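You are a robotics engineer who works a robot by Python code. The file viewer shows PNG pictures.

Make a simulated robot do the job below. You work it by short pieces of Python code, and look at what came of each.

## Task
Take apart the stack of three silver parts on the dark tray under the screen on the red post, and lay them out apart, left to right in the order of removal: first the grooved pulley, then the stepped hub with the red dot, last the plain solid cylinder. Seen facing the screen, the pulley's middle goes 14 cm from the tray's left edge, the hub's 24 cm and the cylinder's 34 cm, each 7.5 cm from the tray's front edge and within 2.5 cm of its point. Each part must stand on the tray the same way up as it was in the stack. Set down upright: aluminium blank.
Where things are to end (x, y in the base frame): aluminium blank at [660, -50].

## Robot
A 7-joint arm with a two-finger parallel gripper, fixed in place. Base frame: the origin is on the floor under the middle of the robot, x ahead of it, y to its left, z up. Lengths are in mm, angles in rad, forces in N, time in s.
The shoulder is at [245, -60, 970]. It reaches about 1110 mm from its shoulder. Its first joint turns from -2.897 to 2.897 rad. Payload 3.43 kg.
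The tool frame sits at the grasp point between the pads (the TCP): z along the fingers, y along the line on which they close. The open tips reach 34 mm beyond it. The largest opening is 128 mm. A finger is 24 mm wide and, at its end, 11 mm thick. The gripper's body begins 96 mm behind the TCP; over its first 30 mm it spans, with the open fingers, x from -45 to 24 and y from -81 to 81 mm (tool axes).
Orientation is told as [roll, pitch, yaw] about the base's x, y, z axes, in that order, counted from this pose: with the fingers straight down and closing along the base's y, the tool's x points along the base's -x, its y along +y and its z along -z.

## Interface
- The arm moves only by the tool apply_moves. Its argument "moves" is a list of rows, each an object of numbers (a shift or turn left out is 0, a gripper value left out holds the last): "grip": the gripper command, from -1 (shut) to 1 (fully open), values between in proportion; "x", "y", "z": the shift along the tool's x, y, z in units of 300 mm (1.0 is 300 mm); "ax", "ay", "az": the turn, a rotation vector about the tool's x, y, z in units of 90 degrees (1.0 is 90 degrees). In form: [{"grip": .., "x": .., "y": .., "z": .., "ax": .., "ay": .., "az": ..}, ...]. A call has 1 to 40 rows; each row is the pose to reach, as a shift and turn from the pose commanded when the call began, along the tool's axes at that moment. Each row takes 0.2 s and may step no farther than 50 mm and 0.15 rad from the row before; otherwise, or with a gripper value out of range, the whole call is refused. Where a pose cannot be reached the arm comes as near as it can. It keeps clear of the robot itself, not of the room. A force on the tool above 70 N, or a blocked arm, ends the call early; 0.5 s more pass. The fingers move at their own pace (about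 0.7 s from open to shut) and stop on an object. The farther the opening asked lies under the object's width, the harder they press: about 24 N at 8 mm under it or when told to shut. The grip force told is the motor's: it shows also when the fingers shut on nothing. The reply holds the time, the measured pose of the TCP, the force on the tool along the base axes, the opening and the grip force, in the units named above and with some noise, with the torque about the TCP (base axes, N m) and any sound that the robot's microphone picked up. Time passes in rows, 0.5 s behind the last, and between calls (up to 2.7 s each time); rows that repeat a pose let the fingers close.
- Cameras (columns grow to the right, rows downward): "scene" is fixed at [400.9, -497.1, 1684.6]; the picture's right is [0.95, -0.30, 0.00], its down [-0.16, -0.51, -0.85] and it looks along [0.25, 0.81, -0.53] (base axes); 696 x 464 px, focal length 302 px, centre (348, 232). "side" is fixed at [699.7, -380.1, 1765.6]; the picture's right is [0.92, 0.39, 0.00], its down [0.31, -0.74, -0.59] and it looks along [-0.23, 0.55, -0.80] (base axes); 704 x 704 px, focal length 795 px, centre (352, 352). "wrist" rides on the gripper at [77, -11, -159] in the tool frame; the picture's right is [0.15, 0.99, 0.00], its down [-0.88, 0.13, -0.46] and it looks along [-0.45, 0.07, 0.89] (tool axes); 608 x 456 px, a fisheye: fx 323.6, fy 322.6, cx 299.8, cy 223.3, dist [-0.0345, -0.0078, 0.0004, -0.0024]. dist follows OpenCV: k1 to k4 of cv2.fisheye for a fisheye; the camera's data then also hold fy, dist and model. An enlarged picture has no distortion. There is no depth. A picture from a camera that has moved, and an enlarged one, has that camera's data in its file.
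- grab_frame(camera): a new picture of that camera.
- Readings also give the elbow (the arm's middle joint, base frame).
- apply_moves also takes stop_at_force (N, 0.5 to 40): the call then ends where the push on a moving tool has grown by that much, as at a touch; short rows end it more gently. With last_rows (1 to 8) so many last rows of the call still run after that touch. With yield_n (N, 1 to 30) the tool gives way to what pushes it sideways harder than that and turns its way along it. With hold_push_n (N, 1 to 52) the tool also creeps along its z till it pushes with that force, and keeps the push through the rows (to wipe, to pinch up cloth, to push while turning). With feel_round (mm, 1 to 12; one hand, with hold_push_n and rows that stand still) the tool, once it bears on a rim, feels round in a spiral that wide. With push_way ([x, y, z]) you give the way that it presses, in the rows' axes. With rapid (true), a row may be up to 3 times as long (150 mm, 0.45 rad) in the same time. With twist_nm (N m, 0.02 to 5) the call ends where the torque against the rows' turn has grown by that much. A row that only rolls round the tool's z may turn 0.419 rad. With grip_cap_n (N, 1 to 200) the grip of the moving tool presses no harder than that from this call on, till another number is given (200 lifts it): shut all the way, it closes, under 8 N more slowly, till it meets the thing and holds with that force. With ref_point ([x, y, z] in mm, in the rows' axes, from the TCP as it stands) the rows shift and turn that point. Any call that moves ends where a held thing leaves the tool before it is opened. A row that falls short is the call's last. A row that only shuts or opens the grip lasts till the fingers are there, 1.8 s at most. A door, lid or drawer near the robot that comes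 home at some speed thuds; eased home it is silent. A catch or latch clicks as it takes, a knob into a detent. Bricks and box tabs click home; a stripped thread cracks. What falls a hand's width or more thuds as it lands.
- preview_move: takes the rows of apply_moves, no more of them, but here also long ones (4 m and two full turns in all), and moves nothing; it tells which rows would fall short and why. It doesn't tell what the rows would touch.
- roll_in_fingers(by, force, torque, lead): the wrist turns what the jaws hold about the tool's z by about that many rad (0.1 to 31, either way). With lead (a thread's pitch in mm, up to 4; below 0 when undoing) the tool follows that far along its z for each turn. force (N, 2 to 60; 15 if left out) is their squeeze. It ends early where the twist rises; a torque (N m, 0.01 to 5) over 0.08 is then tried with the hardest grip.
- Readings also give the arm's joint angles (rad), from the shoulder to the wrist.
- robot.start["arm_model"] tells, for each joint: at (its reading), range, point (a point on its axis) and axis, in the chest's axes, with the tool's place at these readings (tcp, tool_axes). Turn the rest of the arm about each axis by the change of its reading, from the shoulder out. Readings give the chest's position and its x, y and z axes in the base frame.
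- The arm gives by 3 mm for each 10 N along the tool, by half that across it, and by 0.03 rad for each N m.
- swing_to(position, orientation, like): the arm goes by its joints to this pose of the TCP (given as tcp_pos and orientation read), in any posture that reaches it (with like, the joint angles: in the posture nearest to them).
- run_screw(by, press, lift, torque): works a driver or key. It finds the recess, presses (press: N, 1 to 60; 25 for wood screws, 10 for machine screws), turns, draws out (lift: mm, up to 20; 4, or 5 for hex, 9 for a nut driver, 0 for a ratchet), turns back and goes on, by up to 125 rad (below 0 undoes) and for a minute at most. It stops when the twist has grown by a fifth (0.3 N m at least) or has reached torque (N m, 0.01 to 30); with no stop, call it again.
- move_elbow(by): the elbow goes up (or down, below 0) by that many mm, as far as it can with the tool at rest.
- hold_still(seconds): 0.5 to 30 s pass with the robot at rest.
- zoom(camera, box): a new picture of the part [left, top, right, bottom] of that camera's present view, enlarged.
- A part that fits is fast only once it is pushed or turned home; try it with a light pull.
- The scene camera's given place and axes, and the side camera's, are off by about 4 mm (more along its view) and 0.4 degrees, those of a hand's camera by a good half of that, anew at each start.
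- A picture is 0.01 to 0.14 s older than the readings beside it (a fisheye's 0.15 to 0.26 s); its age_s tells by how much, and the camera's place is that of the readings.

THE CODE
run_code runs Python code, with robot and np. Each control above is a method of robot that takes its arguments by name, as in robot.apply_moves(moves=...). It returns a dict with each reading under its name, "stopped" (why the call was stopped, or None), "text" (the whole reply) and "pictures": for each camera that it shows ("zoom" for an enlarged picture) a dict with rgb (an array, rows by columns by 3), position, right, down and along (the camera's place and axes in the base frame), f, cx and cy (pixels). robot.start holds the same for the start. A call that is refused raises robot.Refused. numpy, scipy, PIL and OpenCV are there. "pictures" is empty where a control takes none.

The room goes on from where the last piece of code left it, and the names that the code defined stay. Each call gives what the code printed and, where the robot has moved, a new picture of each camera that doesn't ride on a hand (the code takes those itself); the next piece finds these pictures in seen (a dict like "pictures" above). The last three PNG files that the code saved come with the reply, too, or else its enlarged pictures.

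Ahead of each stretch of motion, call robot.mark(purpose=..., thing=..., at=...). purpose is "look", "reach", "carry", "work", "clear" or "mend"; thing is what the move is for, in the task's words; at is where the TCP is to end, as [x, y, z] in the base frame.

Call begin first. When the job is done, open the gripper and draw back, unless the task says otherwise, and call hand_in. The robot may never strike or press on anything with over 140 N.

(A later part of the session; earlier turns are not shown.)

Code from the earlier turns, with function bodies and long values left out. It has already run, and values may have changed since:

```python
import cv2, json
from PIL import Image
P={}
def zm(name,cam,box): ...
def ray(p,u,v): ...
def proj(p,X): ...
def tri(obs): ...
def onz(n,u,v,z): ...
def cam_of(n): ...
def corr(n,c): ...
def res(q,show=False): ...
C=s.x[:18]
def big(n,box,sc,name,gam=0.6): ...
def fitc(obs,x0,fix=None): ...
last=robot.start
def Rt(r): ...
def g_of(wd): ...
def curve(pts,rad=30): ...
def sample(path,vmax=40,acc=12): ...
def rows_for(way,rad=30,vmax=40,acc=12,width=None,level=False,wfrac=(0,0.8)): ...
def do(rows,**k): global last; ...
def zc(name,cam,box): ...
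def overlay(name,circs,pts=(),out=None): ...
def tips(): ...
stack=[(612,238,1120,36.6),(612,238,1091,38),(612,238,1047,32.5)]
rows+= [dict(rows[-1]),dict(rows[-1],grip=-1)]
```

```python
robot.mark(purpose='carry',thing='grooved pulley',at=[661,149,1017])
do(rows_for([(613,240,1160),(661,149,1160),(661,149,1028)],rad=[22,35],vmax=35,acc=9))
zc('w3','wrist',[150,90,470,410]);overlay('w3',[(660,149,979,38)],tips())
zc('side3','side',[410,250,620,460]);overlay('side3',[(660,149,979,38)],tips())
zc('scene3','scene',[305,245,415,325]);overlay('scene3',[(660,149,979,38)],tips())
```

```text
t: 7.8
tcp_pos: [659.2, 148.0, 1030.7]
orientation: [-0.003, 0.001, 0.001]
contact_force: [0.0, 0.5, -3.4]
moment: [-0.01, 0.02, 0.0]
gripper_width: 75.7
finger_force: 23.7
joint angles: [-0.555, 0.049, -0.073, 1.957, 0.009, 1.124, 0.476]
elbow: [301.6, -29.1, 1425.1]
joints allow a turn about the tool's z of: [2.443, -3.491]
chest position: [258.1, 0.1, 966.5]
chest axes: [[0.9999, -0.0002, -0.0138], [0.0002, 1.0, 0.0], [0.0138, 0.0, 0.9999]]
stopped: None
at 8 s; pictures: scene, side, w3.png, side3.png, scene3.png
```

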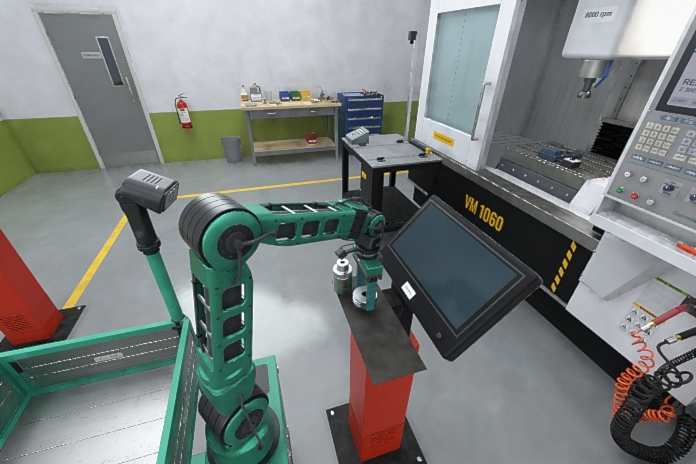

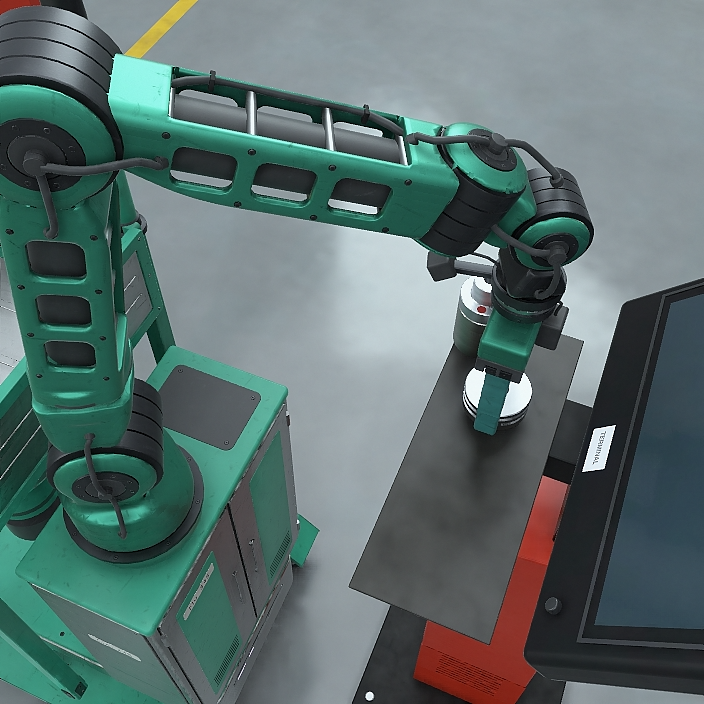

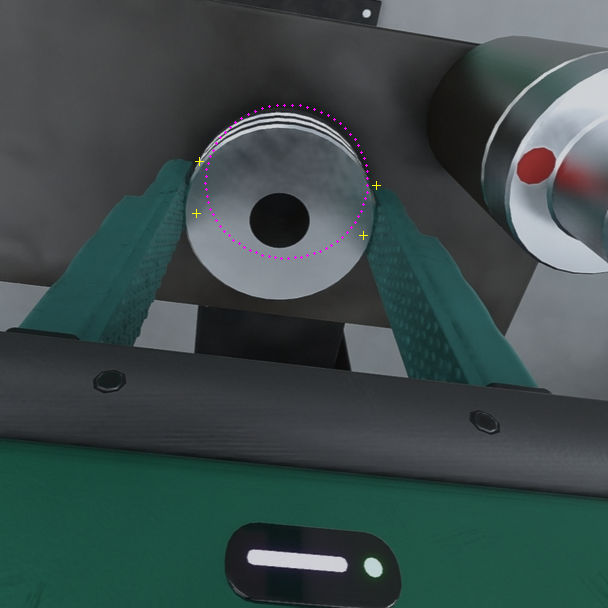

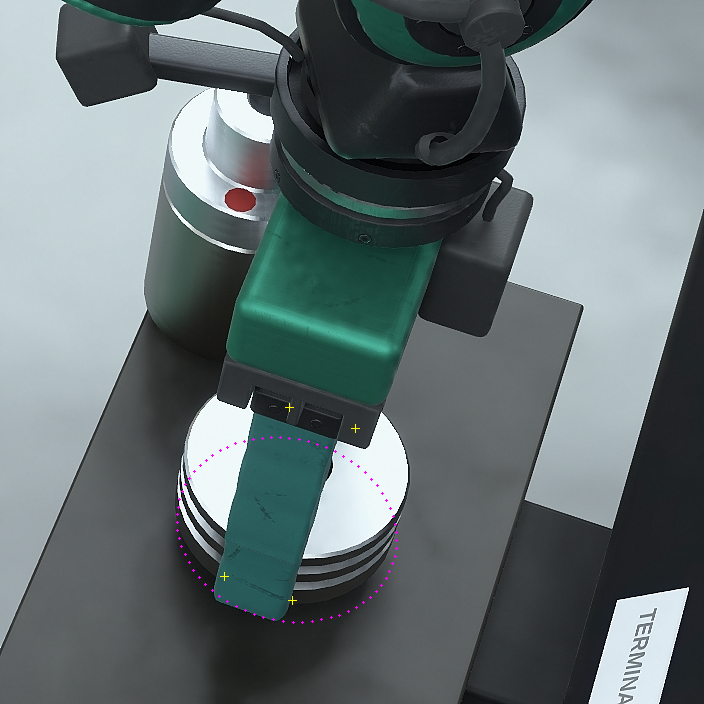

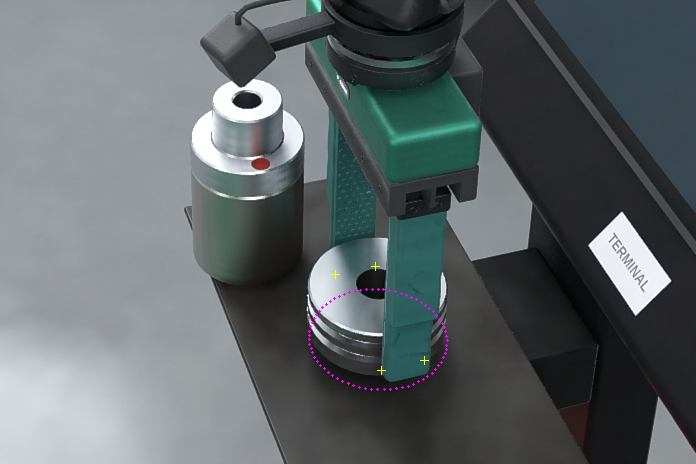

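```python
def down(ds): return [dict(z=float(d)/300) for d in ds]
do(down([3,6,8,10,11.5,13,14.5,16,17.5]),stop_at_force=3.0)
```

```text
t: 9.9
tcp_pos: [660.7, 148.5, 1018.4]
orientation: [-0.003, 0.001, -0.001]
contact_force: [-0.2, 0.4, -2.5]
moment: [0.04, 0.02, 0.01]
gripper_width: 75.7
finger_force: 23.8
joint angles: [-0.552, 0.061, -0.072, 1.974, 0.005, 1.096, 0.476]
elbow: [303.6, -25.5, 1425.6]
joints allow a turn about the tool's z of: [2.443, -3.491]
chest position: [258.0, 0.1, 966.5]
chest axes: [[0.9999, -0.0001, -0.0138], [0.0001, 1.0, 0.0], [0.0138, 0.0, 0.9999]]
stopped in row 8: the force on the tool changed by as much as was asked; the commanded pose now lies on the row's line, as far along as the tool got
stopped: stopped in row 8: the force on the tool changed by as much as was asked; the commanded pose now lies on the row's line, as far along as the tool got
at 10 s; pictures: scene, side
```

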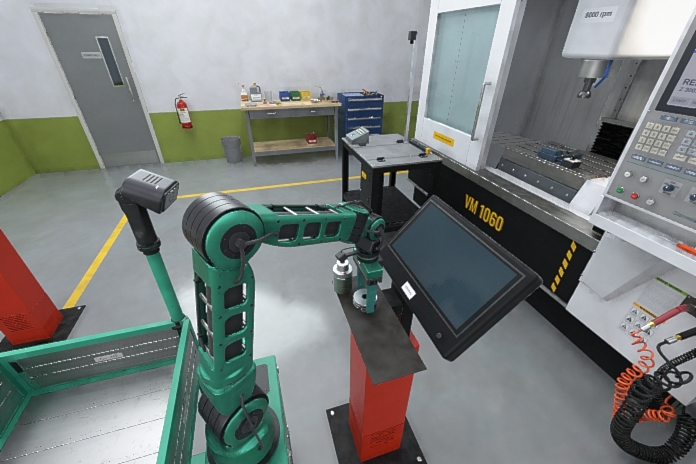

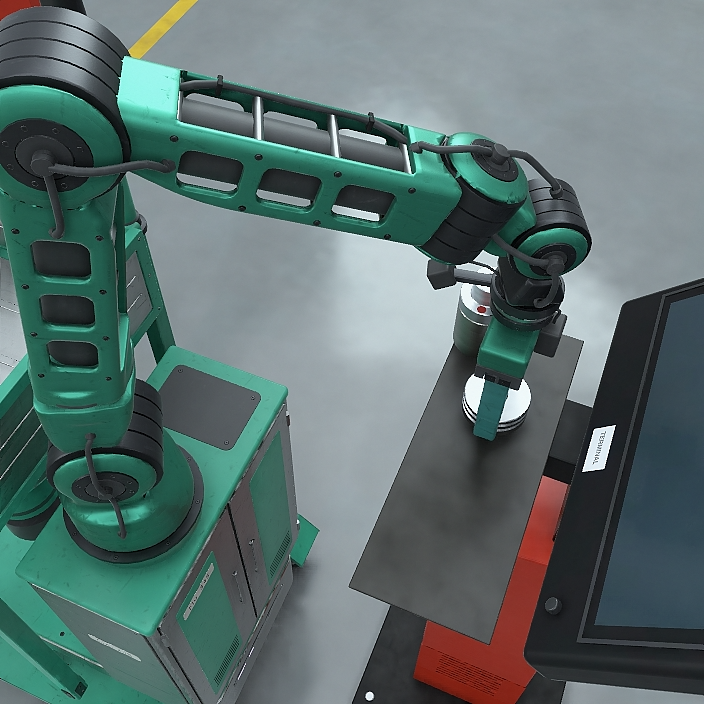

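```python
hub=[(612,238,1090,19),(612,238,1062,20),(612,238,1062,31.5)]
cs=[(659,147.5,980,38),(659,147.5,1010,36.6)]
zc('side4','side',[410,250,620,460]);overlay('side4',cs+hub)
zc('scene4','scene',[305,245,415,325]);overlay('scene4',cs+hub)
```

```text
at 10 s; pictures: side4.png, scene4.png
```

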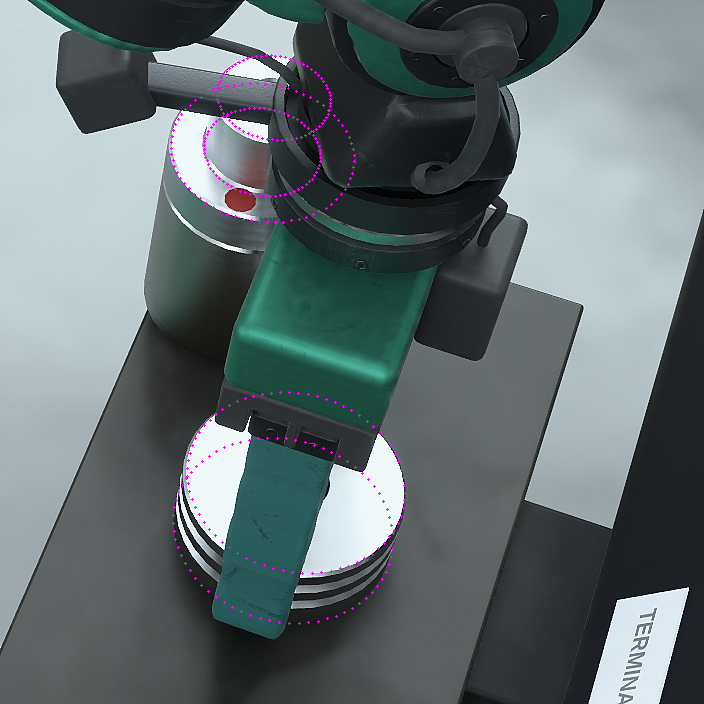

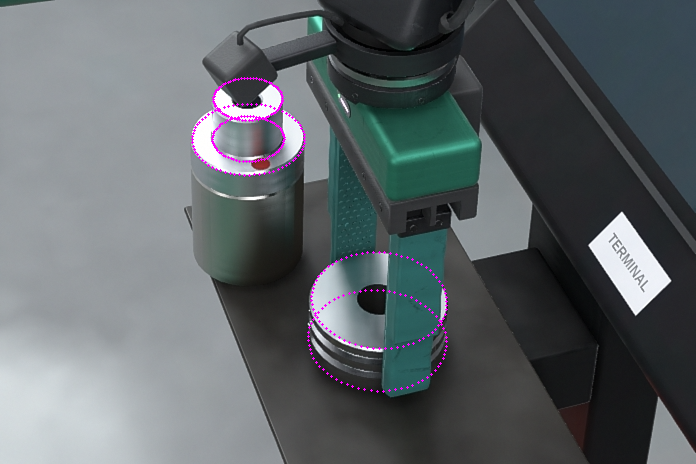

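```python
robot.mark(purpose='clear',thing='grooved pulley',at=[661,148.5,1120])
rows=[dict(grip=g_of(92))]+rows_for([(660.7,148.5,1120)],vmax=40,acc=14)
do(rows)
robot.mark(purpose='reach',thing='stepped hub with the red dot',at=[611.5,238.5,1101])
x,y,_=last['tcp_pos']
do(rows_for([(x,y,1150),(611.5,238.5,1150),(611.5,238.5,1101)],rad=[28,22],vmax=32,acc=10,width=70,level=True))
zc('w5','wrist',[180,120,420,360]);overlay('w5',hub,tips())
zc('side5','side',[410,220,630,440]);overlay('side5',hub+cs,tips())
zc('scene5','scene',[295,235,415,320]);overlay('scene5',hub,tips())
```

```text
t: 11.9
tcp_pos: [658.7, 148.4, 1120.1]
orientation: [-0.001, 0.001, 0.001]
contact_force: [-0.1, 0.4, 0.2]
moment: [-0.01, 0.01, 0.0]
gripper_width: 91.9
finger_force: 0.0
joint angles: [-0.55, 0.005, -0.059, 1.78, 0.024, 1.346, 0.466]
elbow: [282.1, -37.8, 1427.9]
joints allow a turn about the tool's z of: [2.443, -3.491]
chest position: [258.0, 0.1, 966.6]
chest axes: [[0.9999, -0.0001, -0.0137], [0.0001, 1.0, 0.0], [0.0137, 0.0, 0.9999]]
stopped: None
t: 14.1
tcp_pos: [610.7, 238.8, 1099.8]
orientation: [0.004, -0.006, -0.002]
contact_force: [-0.2, 0.1, 0.0]
moment: [0.0, 0.01, 0.02]
gripper_width: 69.9
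finger_force: 0.0
joint angles: [-0.642, 0.03, 0.079, 1.803, 0.045, 1.293, 0.677]
elbow: [289.2, -24.6, 1422.0]
joints allow a turn about the tool's z of: [2.269, -3.665]
chest position: [258.0, 0.1, 966.5]
chest axes: [[0.9999, -0.0001, -0.0138], [0.0001, 1.0, 0.0], [0.0138, 0.0, 0.9999]]
stopped: None
at 14 s; pictures: scene, side, w5.png, side5.png, scene5.png
```

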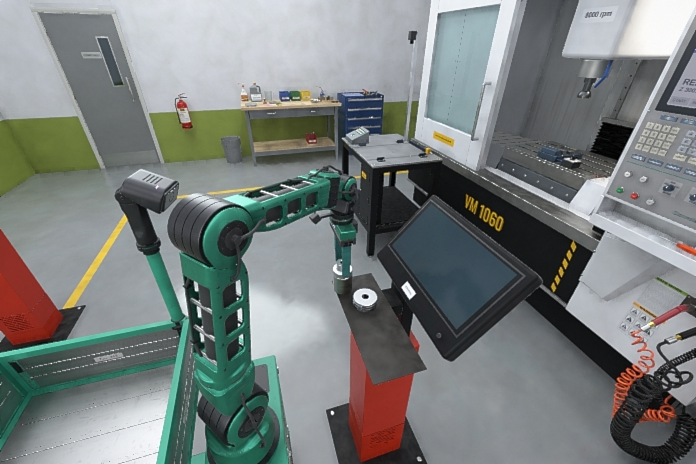

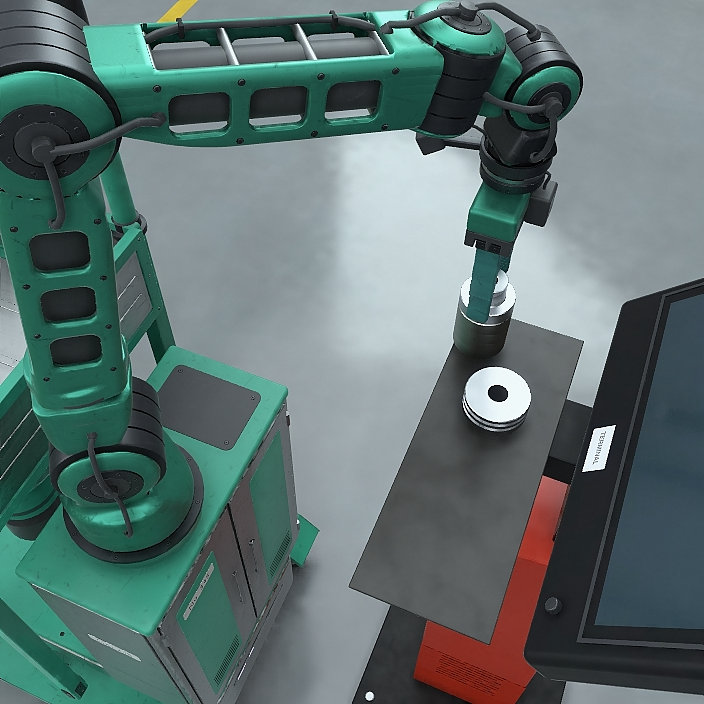

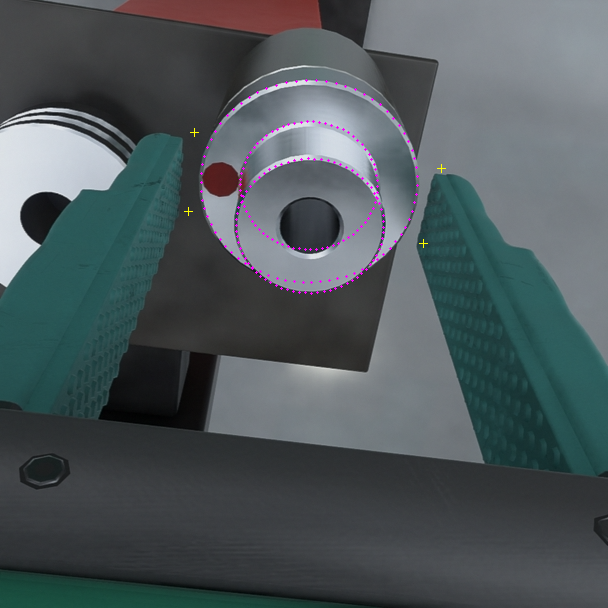

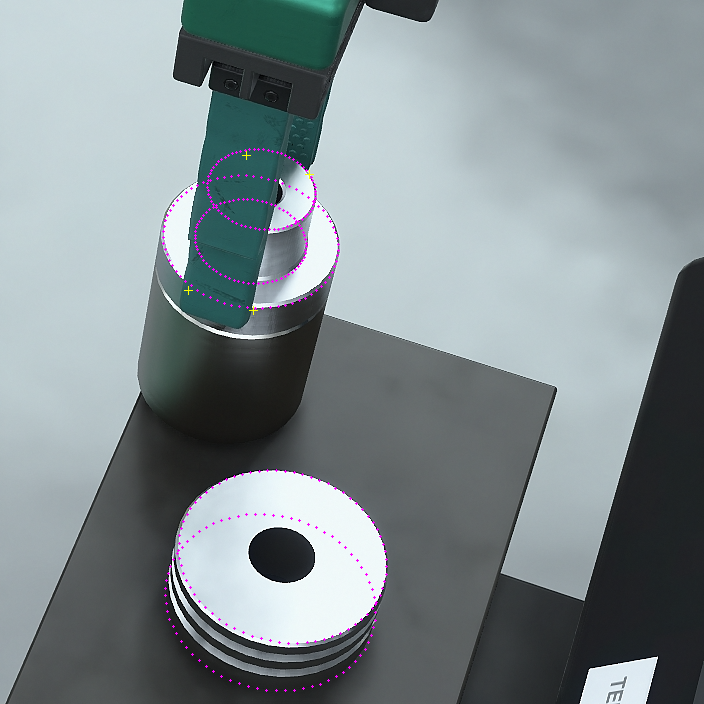

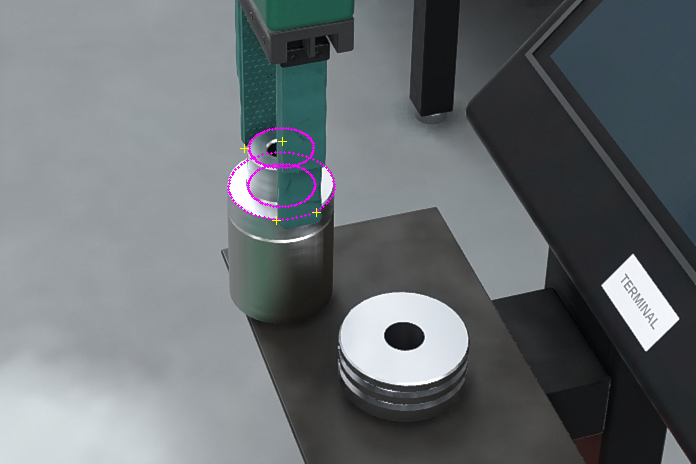

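```python
do([dict(grip=-1)])
assert 34<last['gripper_width']<44
robot.mark(purpose='carry',thing='stepped hub with the red dot',at=[660,49,1033])
x,y,z=last['tcp_pos']; zg=z
do(rows_for([(x,y,1130),(660,49,1115),(660,49,1042)],rad=[20,45],vmax=38,acc=10))
zc('w6','wrist',[150,90,470,410]);overlay('w6',[(660,49,980,32.5)],tips())
zc('side6','side',[400,270,650,520]);overlay('side6',[(660,49,980,32.5),(612,238,1047,31.5)],tips())
zc('scene6','scene',[300,255,435,345]);overlay('scene6',[(660,49,980,32.5),(612,238,1047,31.5)],tips())
```

```text
t: 15.3
tcp_pos: [610.7, 238.4, 1100.2]
orientation: [-0.001, -0.003, -0.003]
contact_force: [-0.9, -0.3, 2.5]
mean force: [-0.28, 0.35, 1.08]
moment: [-0.07, -0.05, 0.01]
gripper_width: 39.8
finger_force: 23.7
joint angles: [-0.642, 0.033, 0.077, 1.798, 0.045, 1.299, 0.675]
elbow: [288.6, -23.1, 1419.2]
joints allow a turn about the tool's z of: [2.269, -3.665]
chest position: [257.9, 0.1, 966.6]
chest axes: [[0.9999, -0.0001, -0.0136], [0.0001, 1.0, 0.0], [0.0136, 0.0, 0.9999]]
stopped: None
t: 18.0
tcp_pos: [662.4, 49.5, 1040.9]
orientation: [0.003, -0.002, 0.0]
contact_force: [-0.9, 0.1, -1.5]
moment: [0.03, -0.02, -0.02]
gripper_width: 39.8
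finger_force: 24.2
joint angles: [-0.391, -0.031, -0.12, 2.018, 0.01, 1.14, 0.26]
elbow: [269.7, -55.3, 1430.4]
joints allow a turn about the tool's z of: [2.618, -3.142]
chest position: [258.0, 0.1, 966.5]
chest axes: [[0.9999, -0.0001, -0.0138], [0.0001, 1.0, 0.0], [0.0138, 0.0, 0.9999]]
stopped: None
at 18 s; pictures: scene, side, w6.png, side6.png, scene6.png
```

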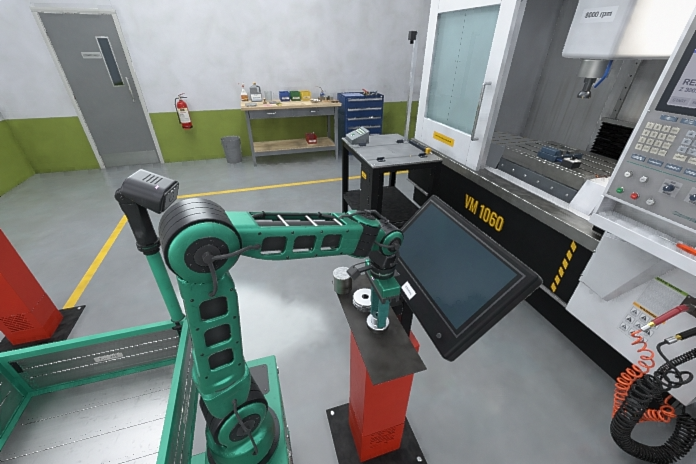

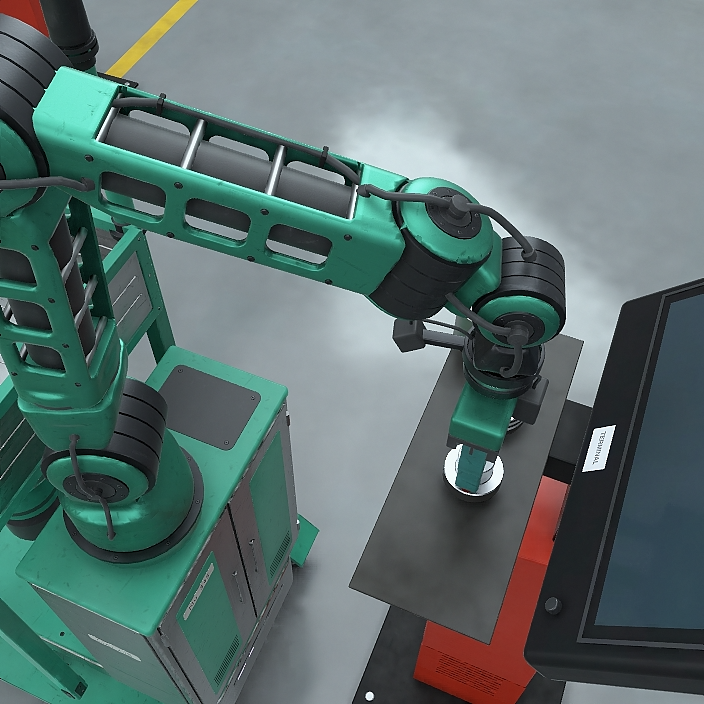

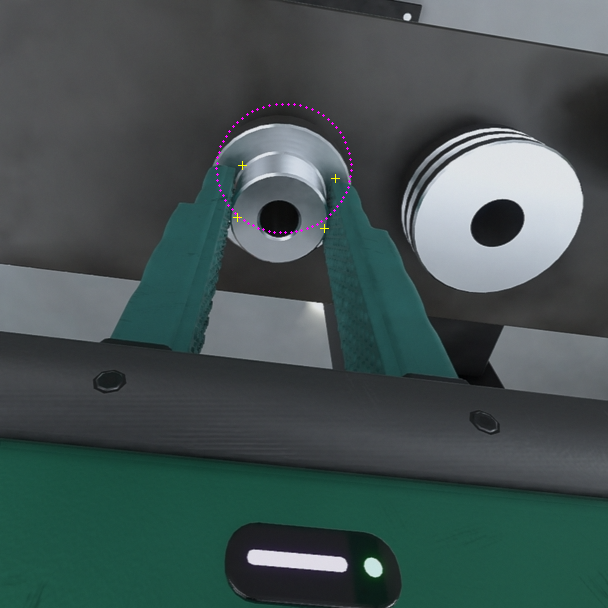

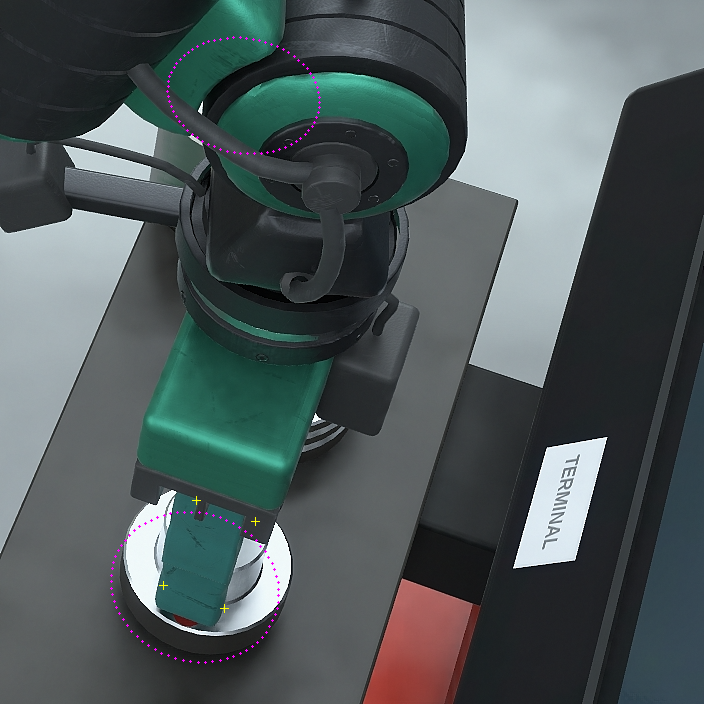

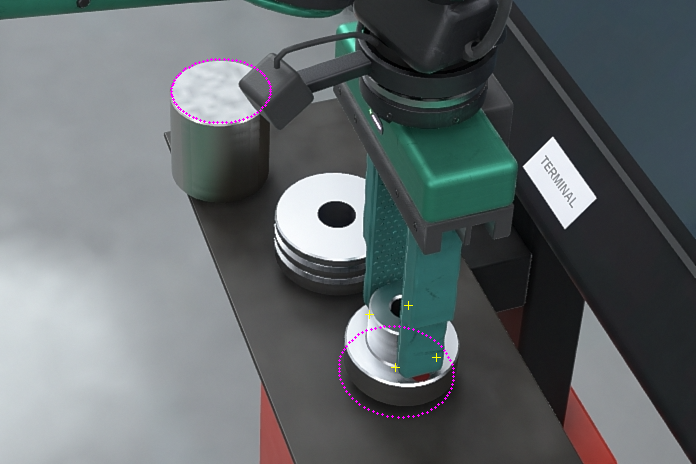

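```python
rows=down([2.5,4.5,6,7.5,9,10.5,12,13.5])
for i,r in enumerate(rows): r['x']=min(i+1,2)*1.0/300
do(rows,stop_at_force=3.0)
```

```text
t: 19.7
tcp_pos: [660.9, 49.0, 1034.7]
orientation: [0.001, -0.002, -0.002]
contact_force: [-2.0, -0.2, -1.0]
moment: [-0.05, 0.01, -0.03]
gripper_width: 39.8
finger_force: 24.8
joint angles: [-0.391, -0.031, -0.119, 2.037, 0.014, 1.121, 0.26]
elbow: [269.7, -55.3, 1430.4]
joints allow a turn about the tool's z of: [2.618, -3.142]
chest position: [257.9, 0.1, 966.6]
chest axes: [[0.9999, 0.0, -0.0137], [0.0, 1.0, 0.0], [0.0137, 0.0, 0.9999]]
stopped in row 6: the force on the tool changed by as much as was asked; the commanded pose now lies on the row's line, as far along as the tool got
stopped: stopped in row 6: the force on the tool changed by as much as was asked; the commanded pose now lies on the row's line, as far along as the tool got
at 20 s; pictures: scene, side
```

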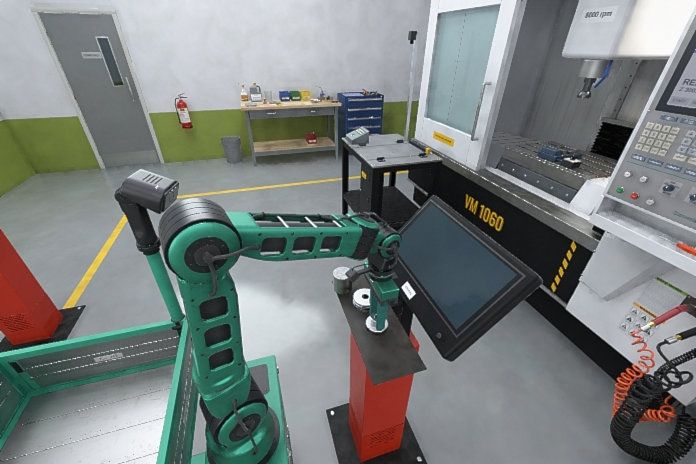

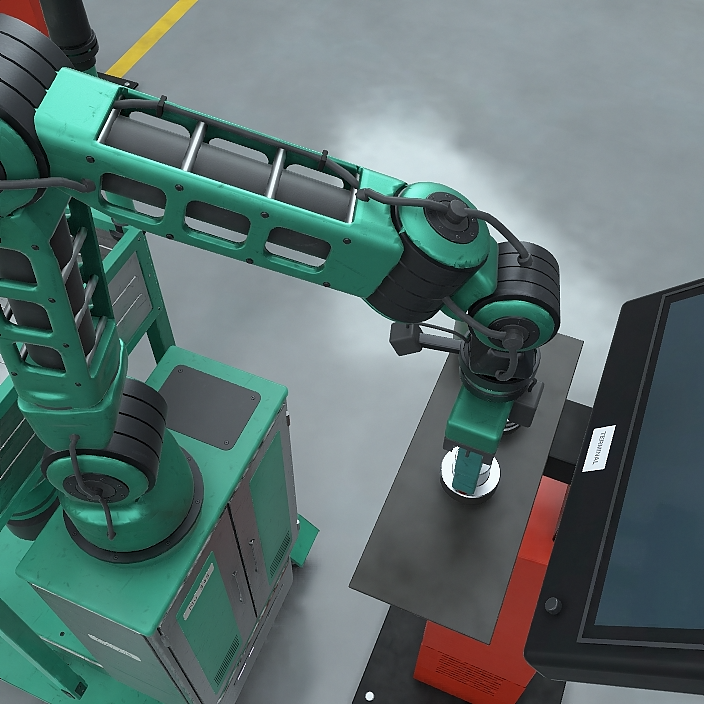

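```python
x,y,_=last['tcp_pos']
robot.mark(purpose='clear',thing='stepped hub with the red dot',at=[x,y,1072])
do([dict(grip=g_of(62))]+rows_for([(x,y,1072)],vmax=30,acc=12))
robot.mark(purpose='reach',thing='plain solid cylinder (aluminium blank)',at=[612,238.5,1043])
x,y,_=last['tcp_pos']
do(rows_for([(x,y,1108),(612,238.5,1110),(612,238.5,1043)],rad=[36,26],vmax=38,acc=10,width=94,level=True))
cyl=[(612,238,1046,31.5),(612,238,980,32.5)]
zc('w7','wrist',[180,120,420,360]);overlay('w7',cyl,tips())
zc('side7','side',[390,250,660,520]);overlay('side7',cyl+[(661,49,1024,19)],tips())
zc('scene7','scene',[295,245,445,345]);overlay('scene7',cyl,tips())
```

```text
t: 21.5
tcp_pos: [660.0, 49.6, 1070.6]
orientation: [0.001, -0.002, 0.0]
contact_force: [-0.5, 0.0, 0.0]
moment: [0.0, 0.0, 0.0]
gripper_width: 61.3
finger_force: 0.1
joint angles: [-0.389, -0.054, -0.112, 1.969, 0.024, 1.213, 0.255]
elbow: [265.0, -57.0, 1426.7]
joints allow a turn about the tool's z of: [2.618, -3.142]
chest position: [258.0, 0.1, 966.5]
chest axes: [[0.9999, 0.0, -0.0137], [0.0, 1.0, 0.0], [0.0137, 0.0, 0.9999]]
stopped: None
t: 24.1
tcp_pos: [611.8, 237.0, 1043.3]
orientation: [0.001, 0.0, 0.0]
contact_force: [0.2, -1.0, 0.0]
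moment: [-0.01, 0.01, -0.03]
gripper_width: 93.8
finger_force: 0.1
joint angles: [-0.597, 0.065, 0.12, 1.909, 0.038, 1.157, 0.682]
elbow: [299.9, -16.7, 1420.2]
joints allow a turn about the tool's z of: [2.269, -3.665]
chest position: [258.0, 0.1, 966.6]
chest axes: [[0.9999, 0.0, -0.0137], [0.0, 1.0, 0.0], [0.0137, 0.0, 0.9999]]
stopped: None
at 24 s; pictures: scene, side, w7.png, side7.png, scene7.png
```

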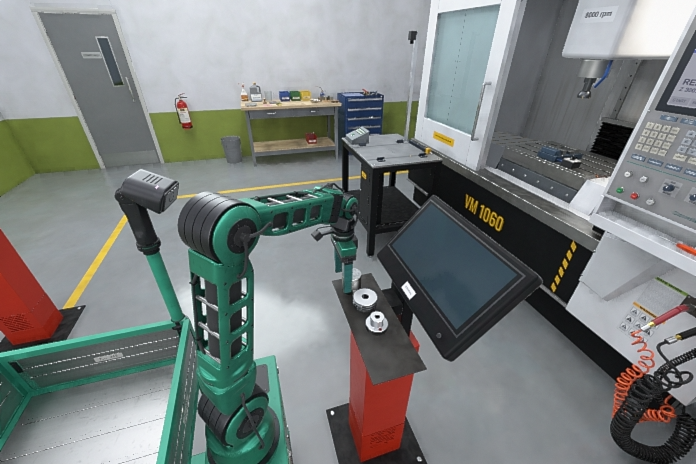

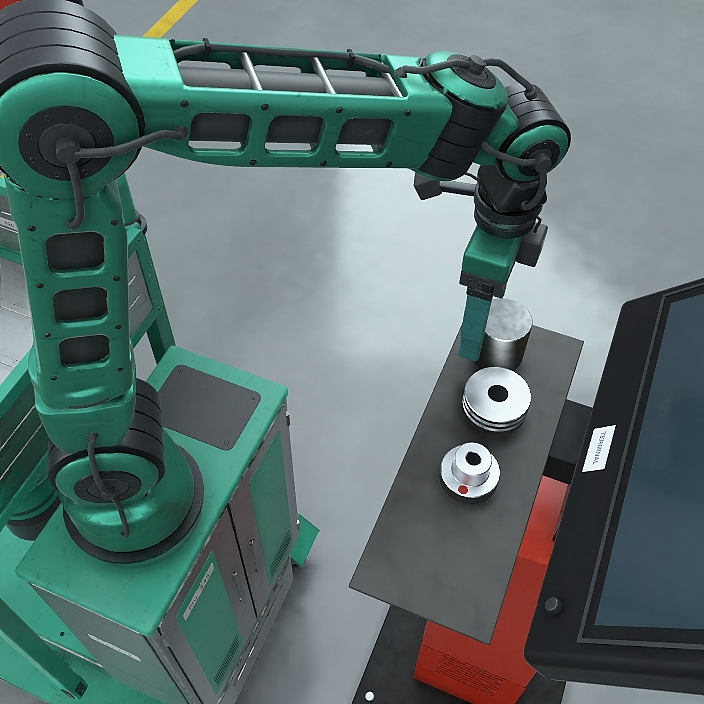

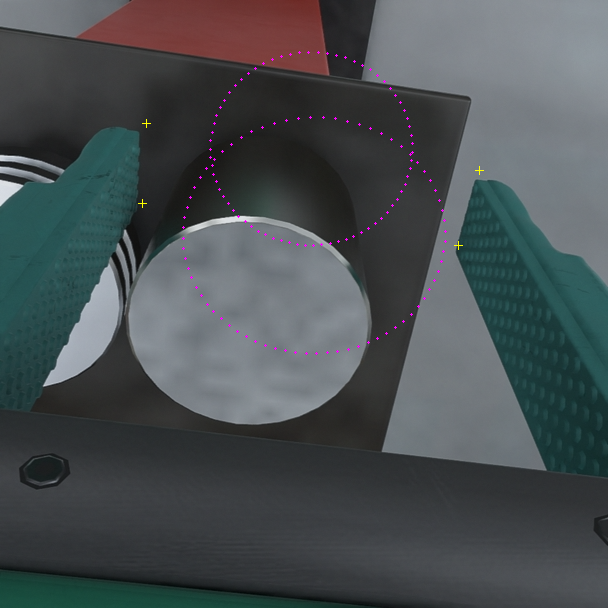

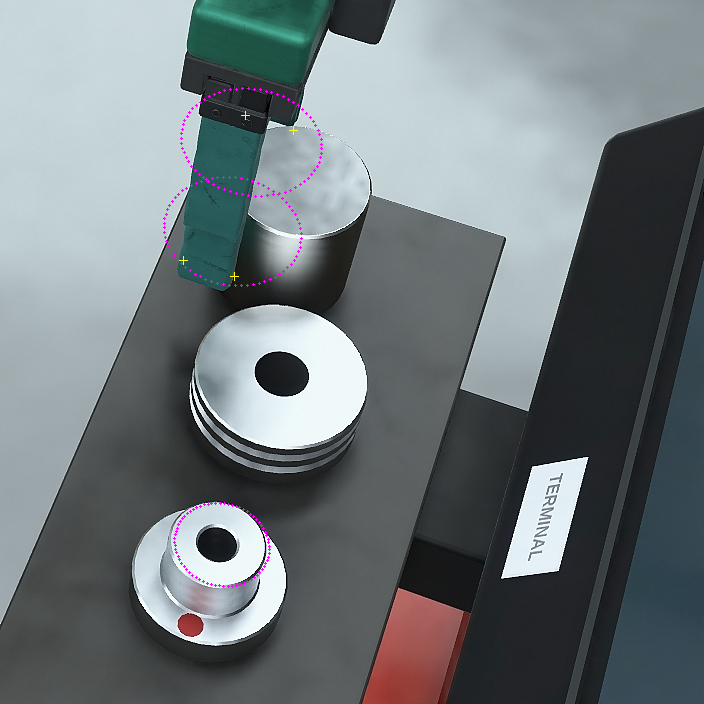

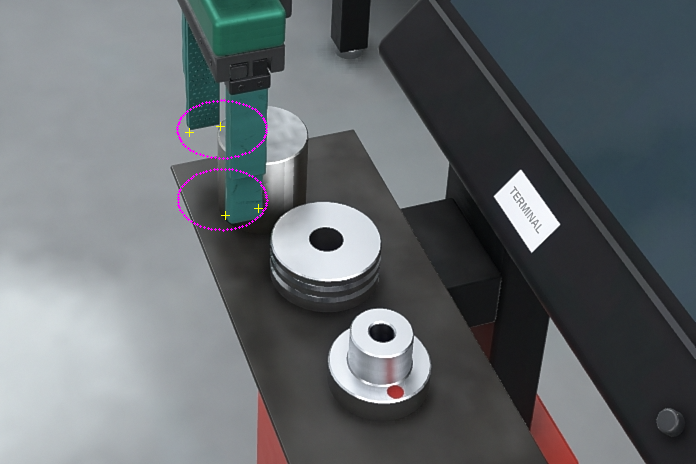

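```python
f,e=fitc({'w7_c':[(129,315),(371,325),(250,222),(250,423),(165,390),(340,388)],'side7_c':[(370,188),(305,235),(303,127),(350,222)],'scene7_c':[(308,135),(285,160),(285,111)]},[640,225,1046,31.5]);print(f,e)
cyl=[(f[0],f[1],f[2],f[3]),(f[0],f[1],980,32.5)]
fp,e=fitc({'side7_c':[(196,370),(366,382),(278,305),(285,446)],'scene7_c':[(272,240),(380,240),(325,202),(327,279)]},[659,148,1010,36.5]);print(fp,e)
print(tri([('side7_c',281.5,374),('scene7_c',325,239)]),tri([('side7_c',217,543),('scene7_c',381.5,332.5)]))
zc('w8','wrist',[150,90,470,410]);overlay('w8',cyl+[fp],tips())
zc('side8','side',[420,270,590,440]);overlay('side8',cyl+[fp],tips())
zc('scene8','scene',[315,258,400,315]);overlay('scene8',cyl+[fp],tips())
```

```text
[ 638.7  225.4 1044.8   30.9] 0.64
[ 658.6  146.9 1010.3   36.7] 0.11
(array([ 658.7,  148.2, 1008.9]), [0.3, 0.3]) (array([ 659.2,   49.5, 1022.1]), [0.1, 0.1])
at 24 s; pictures: w8.png, side8.png, scene8.png
```

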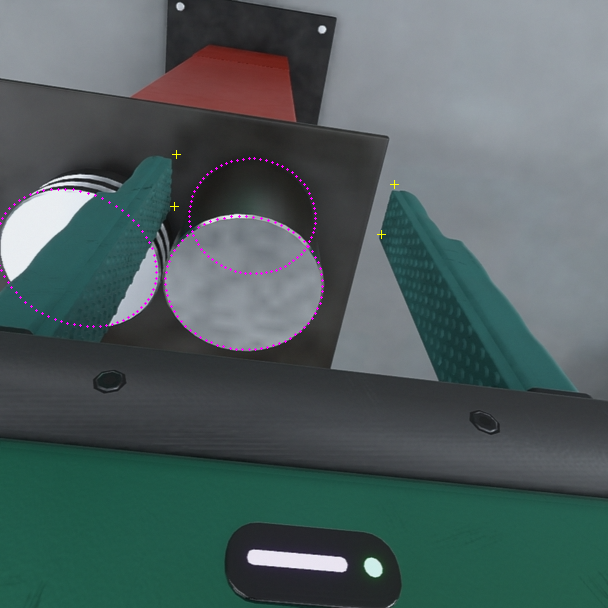

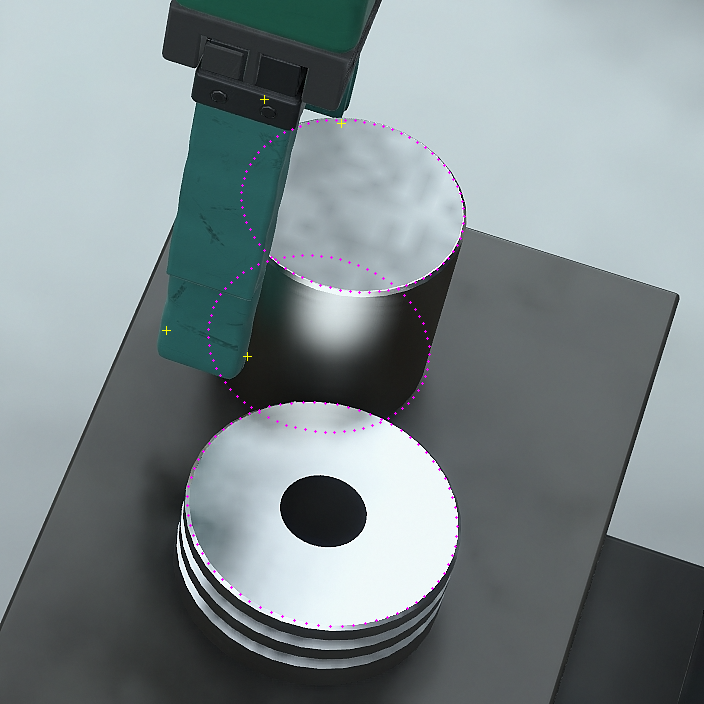

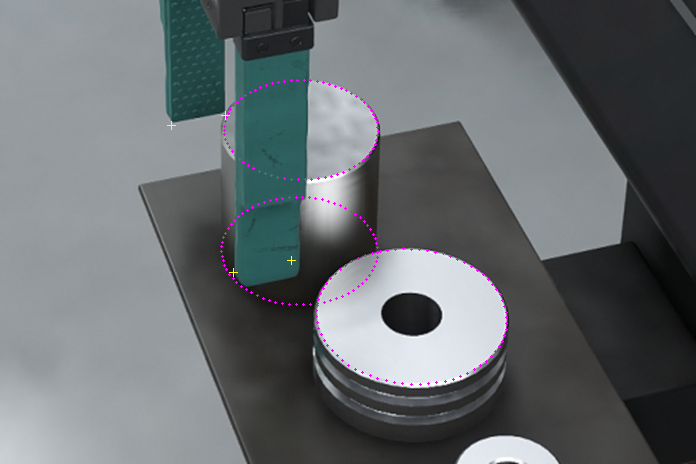

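```python
robot.mark(purpose='mend',thing='plain solid cylinder (aluminium blank)',at=[638.5,225.3,1051])
do(rows_for([(613,234,1053),(638.5,225.3,1051.5)],rad=8,vmax=12,acc=6))
zc('w9','wrist',[150,90,470,410]);overlay('w9',cyl+[fp],tips())
zc('side9','side',[420,270,590,440]);overlay('side9',cyl+[fp],tips())
zc('scene9','scene',[315,258,400,315]);overlay('scene9',cyl+[fp],tips())
```

```text
t: 25.3
tcp_pos: [639.1, 226.4, 1051.5]
orientation: [0.002, 0.001, -0.001]
contact_force: [-0.1, -0.1, -0.4]
moment: [0.02, 0.02, -0.01]
gripper_width: 93.8
finger_force: 0.0
joint angles: [-0.571, 0.089, 0.093, 1.855, 0.038, 1.185, 0.628]
elbow: [311.6, -13.9, 1418.6]
joints allow a turn about the tool's z of: [2.443, -3.665]
chest position: [258.0, 0.1, 966.5]
chest axes: [[0.9999, 0.0, -0.0138], [0.0, 1.0, 0.0], [0.0138, 0.0, 0.9999]]
stopped: None
at 25 s; pictures: scene, side, w9.png, side9.png, scene9.png
```

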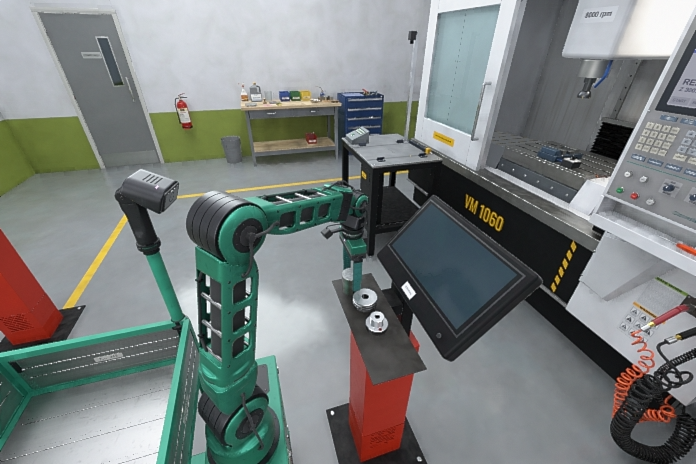

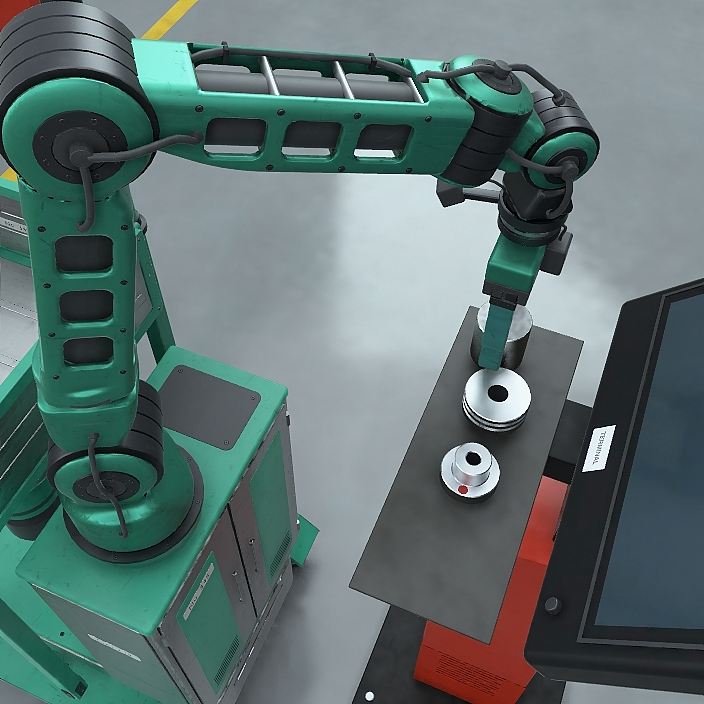

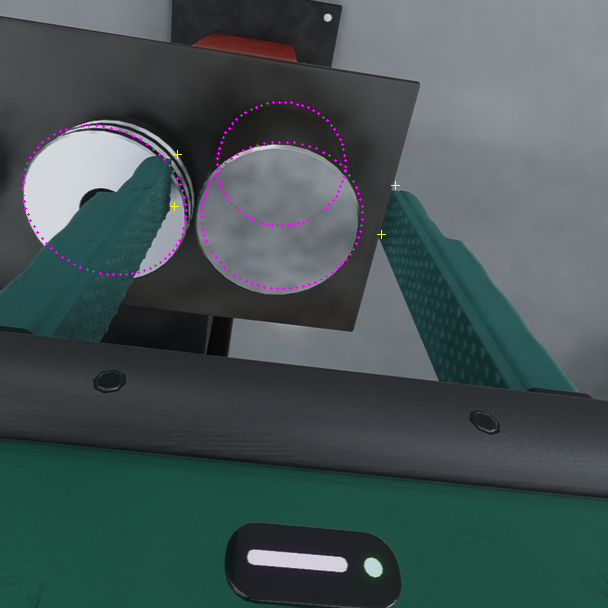

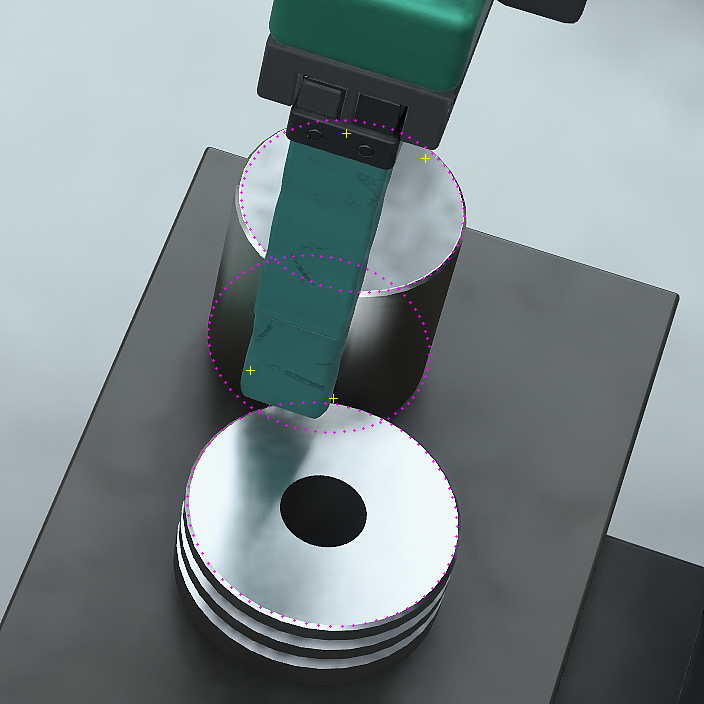

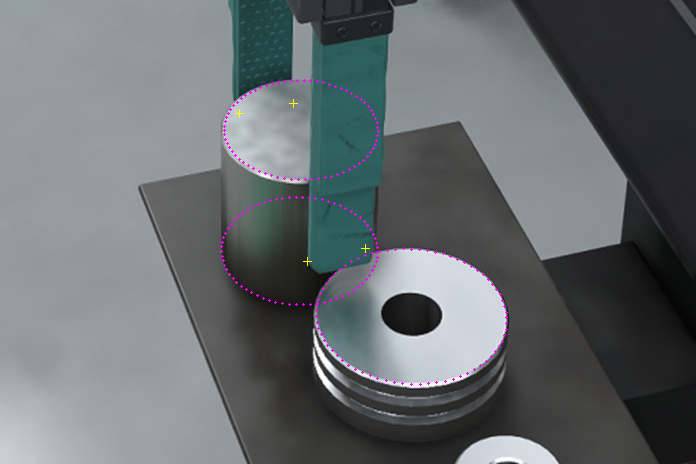

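```python
robot.mark(purpose='reach',thing='plain solid cylinder (aluminium blank)',at=[639,226,1051])
do([dict(grip=-1)])
zc('w10','wrist',[150,90,470,410]);overlay('w10',cyl+[fp],tips())
```

```text
t: 26.4
tcp_pos: [639.4, 226.1, 1051.6]
orientation: [0.002, 0.001, 0.001]
contact_force: [-1.3, -0.4, -0.9]
mean force: [-0.79, 0.09, 0.07]
moment: [0.01, -0.04, 0.04]
gripper_width: 64.7
finger_force: 23.3
joint angles: [-0.569, 0.089, 0.093, 1.855, 0.035, 1.187, 0.628]
elbow: [311.6, -13.9, 1418.6]
joints allow a turn about the tool's z of: [2.443, -3.665]
chest position: [257.9, 0.1, 966.6]
chest axes: [[0.9999, 0.0, -0.0136], [0.0, 1.0, 0.0], [0.0136, 0.0, 0.9999]]
stopped: None
at 26 s; pictures: scene, side, w10.png
```

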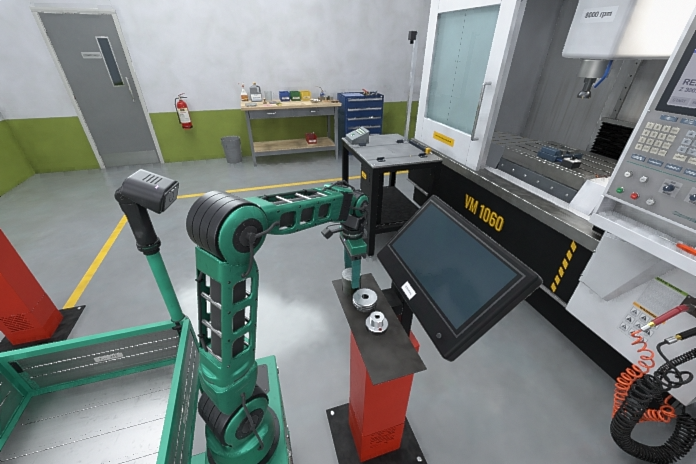

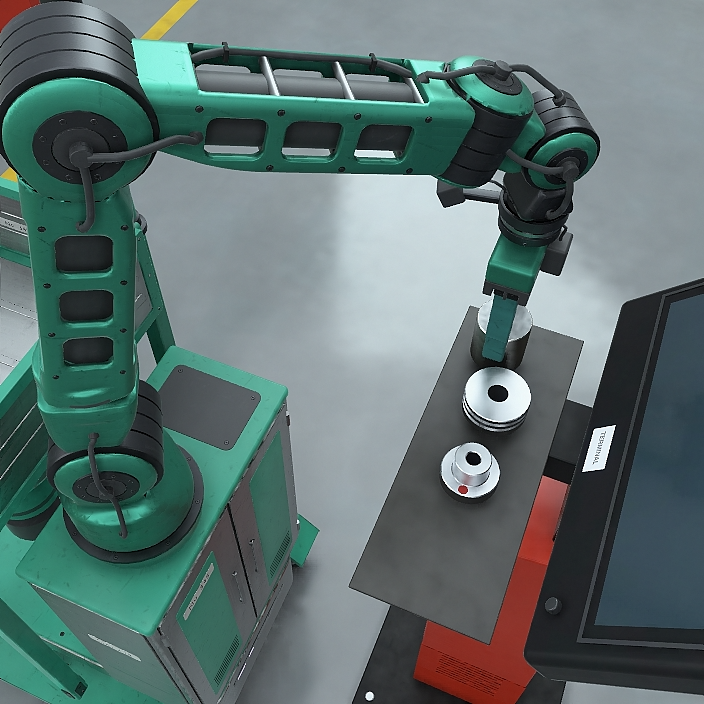

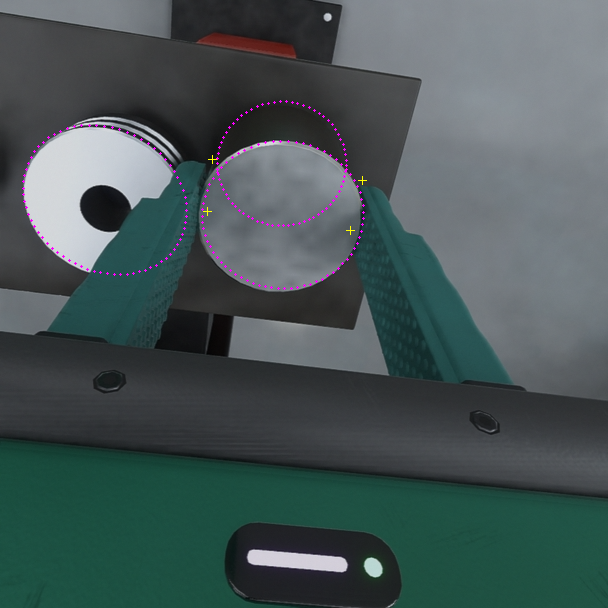

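```python
robot.mark(purpose='carry',thing='plain solid cylinder (aluminium blank)',at=[660.5,-49.5,1051.5])
x,y,_=last['tcp_pos']
do(rows_for([(x,y,1126),(660.5,-49.5,1126),(660.5,-49.5,1062)],rad=[28,32],vmax=36,acc=9))
tg=[(660,-50,980,32.5)]
zc('w11','wrist',[150,90,470,410]);overlay('w11',tg,tips())
zc('side11','side',[330,380,600,650]);overlay('side11',tg,tips())
zc('scene11','scene',[300,275,465,385]);overlay('scene11',tg,tips())
```

```text
t: 29.9
tcp_pos: [659.3, -49.3, 1061.6]
orientation: [0.004, 0.003, 0.001]
contact_force: [-0.6, 0.0, -6.5]
moment: [0.02, -0.04, 0.01]
gripper_width: 64.7
finger_force: 24.3
joint angles: [-0.209, -0.082, -0.166, 2.016, 0.031, 1.196, 0.016]
elbow: [249.0, -63.6, 1428.8]
joints allow a turn about the tool's z of: [2.967, -2.967]
chest position: [258.0, 0.1, 966.5]
chest axes: [[0.9999, 0.0, -0.0138], [0.0, 1.0, 0.0], [0.0138, 0.0, 0.9999]]
stopped: None
at 30 s; pictures: scene, side, w11.png, side11.png, scene11.png
```

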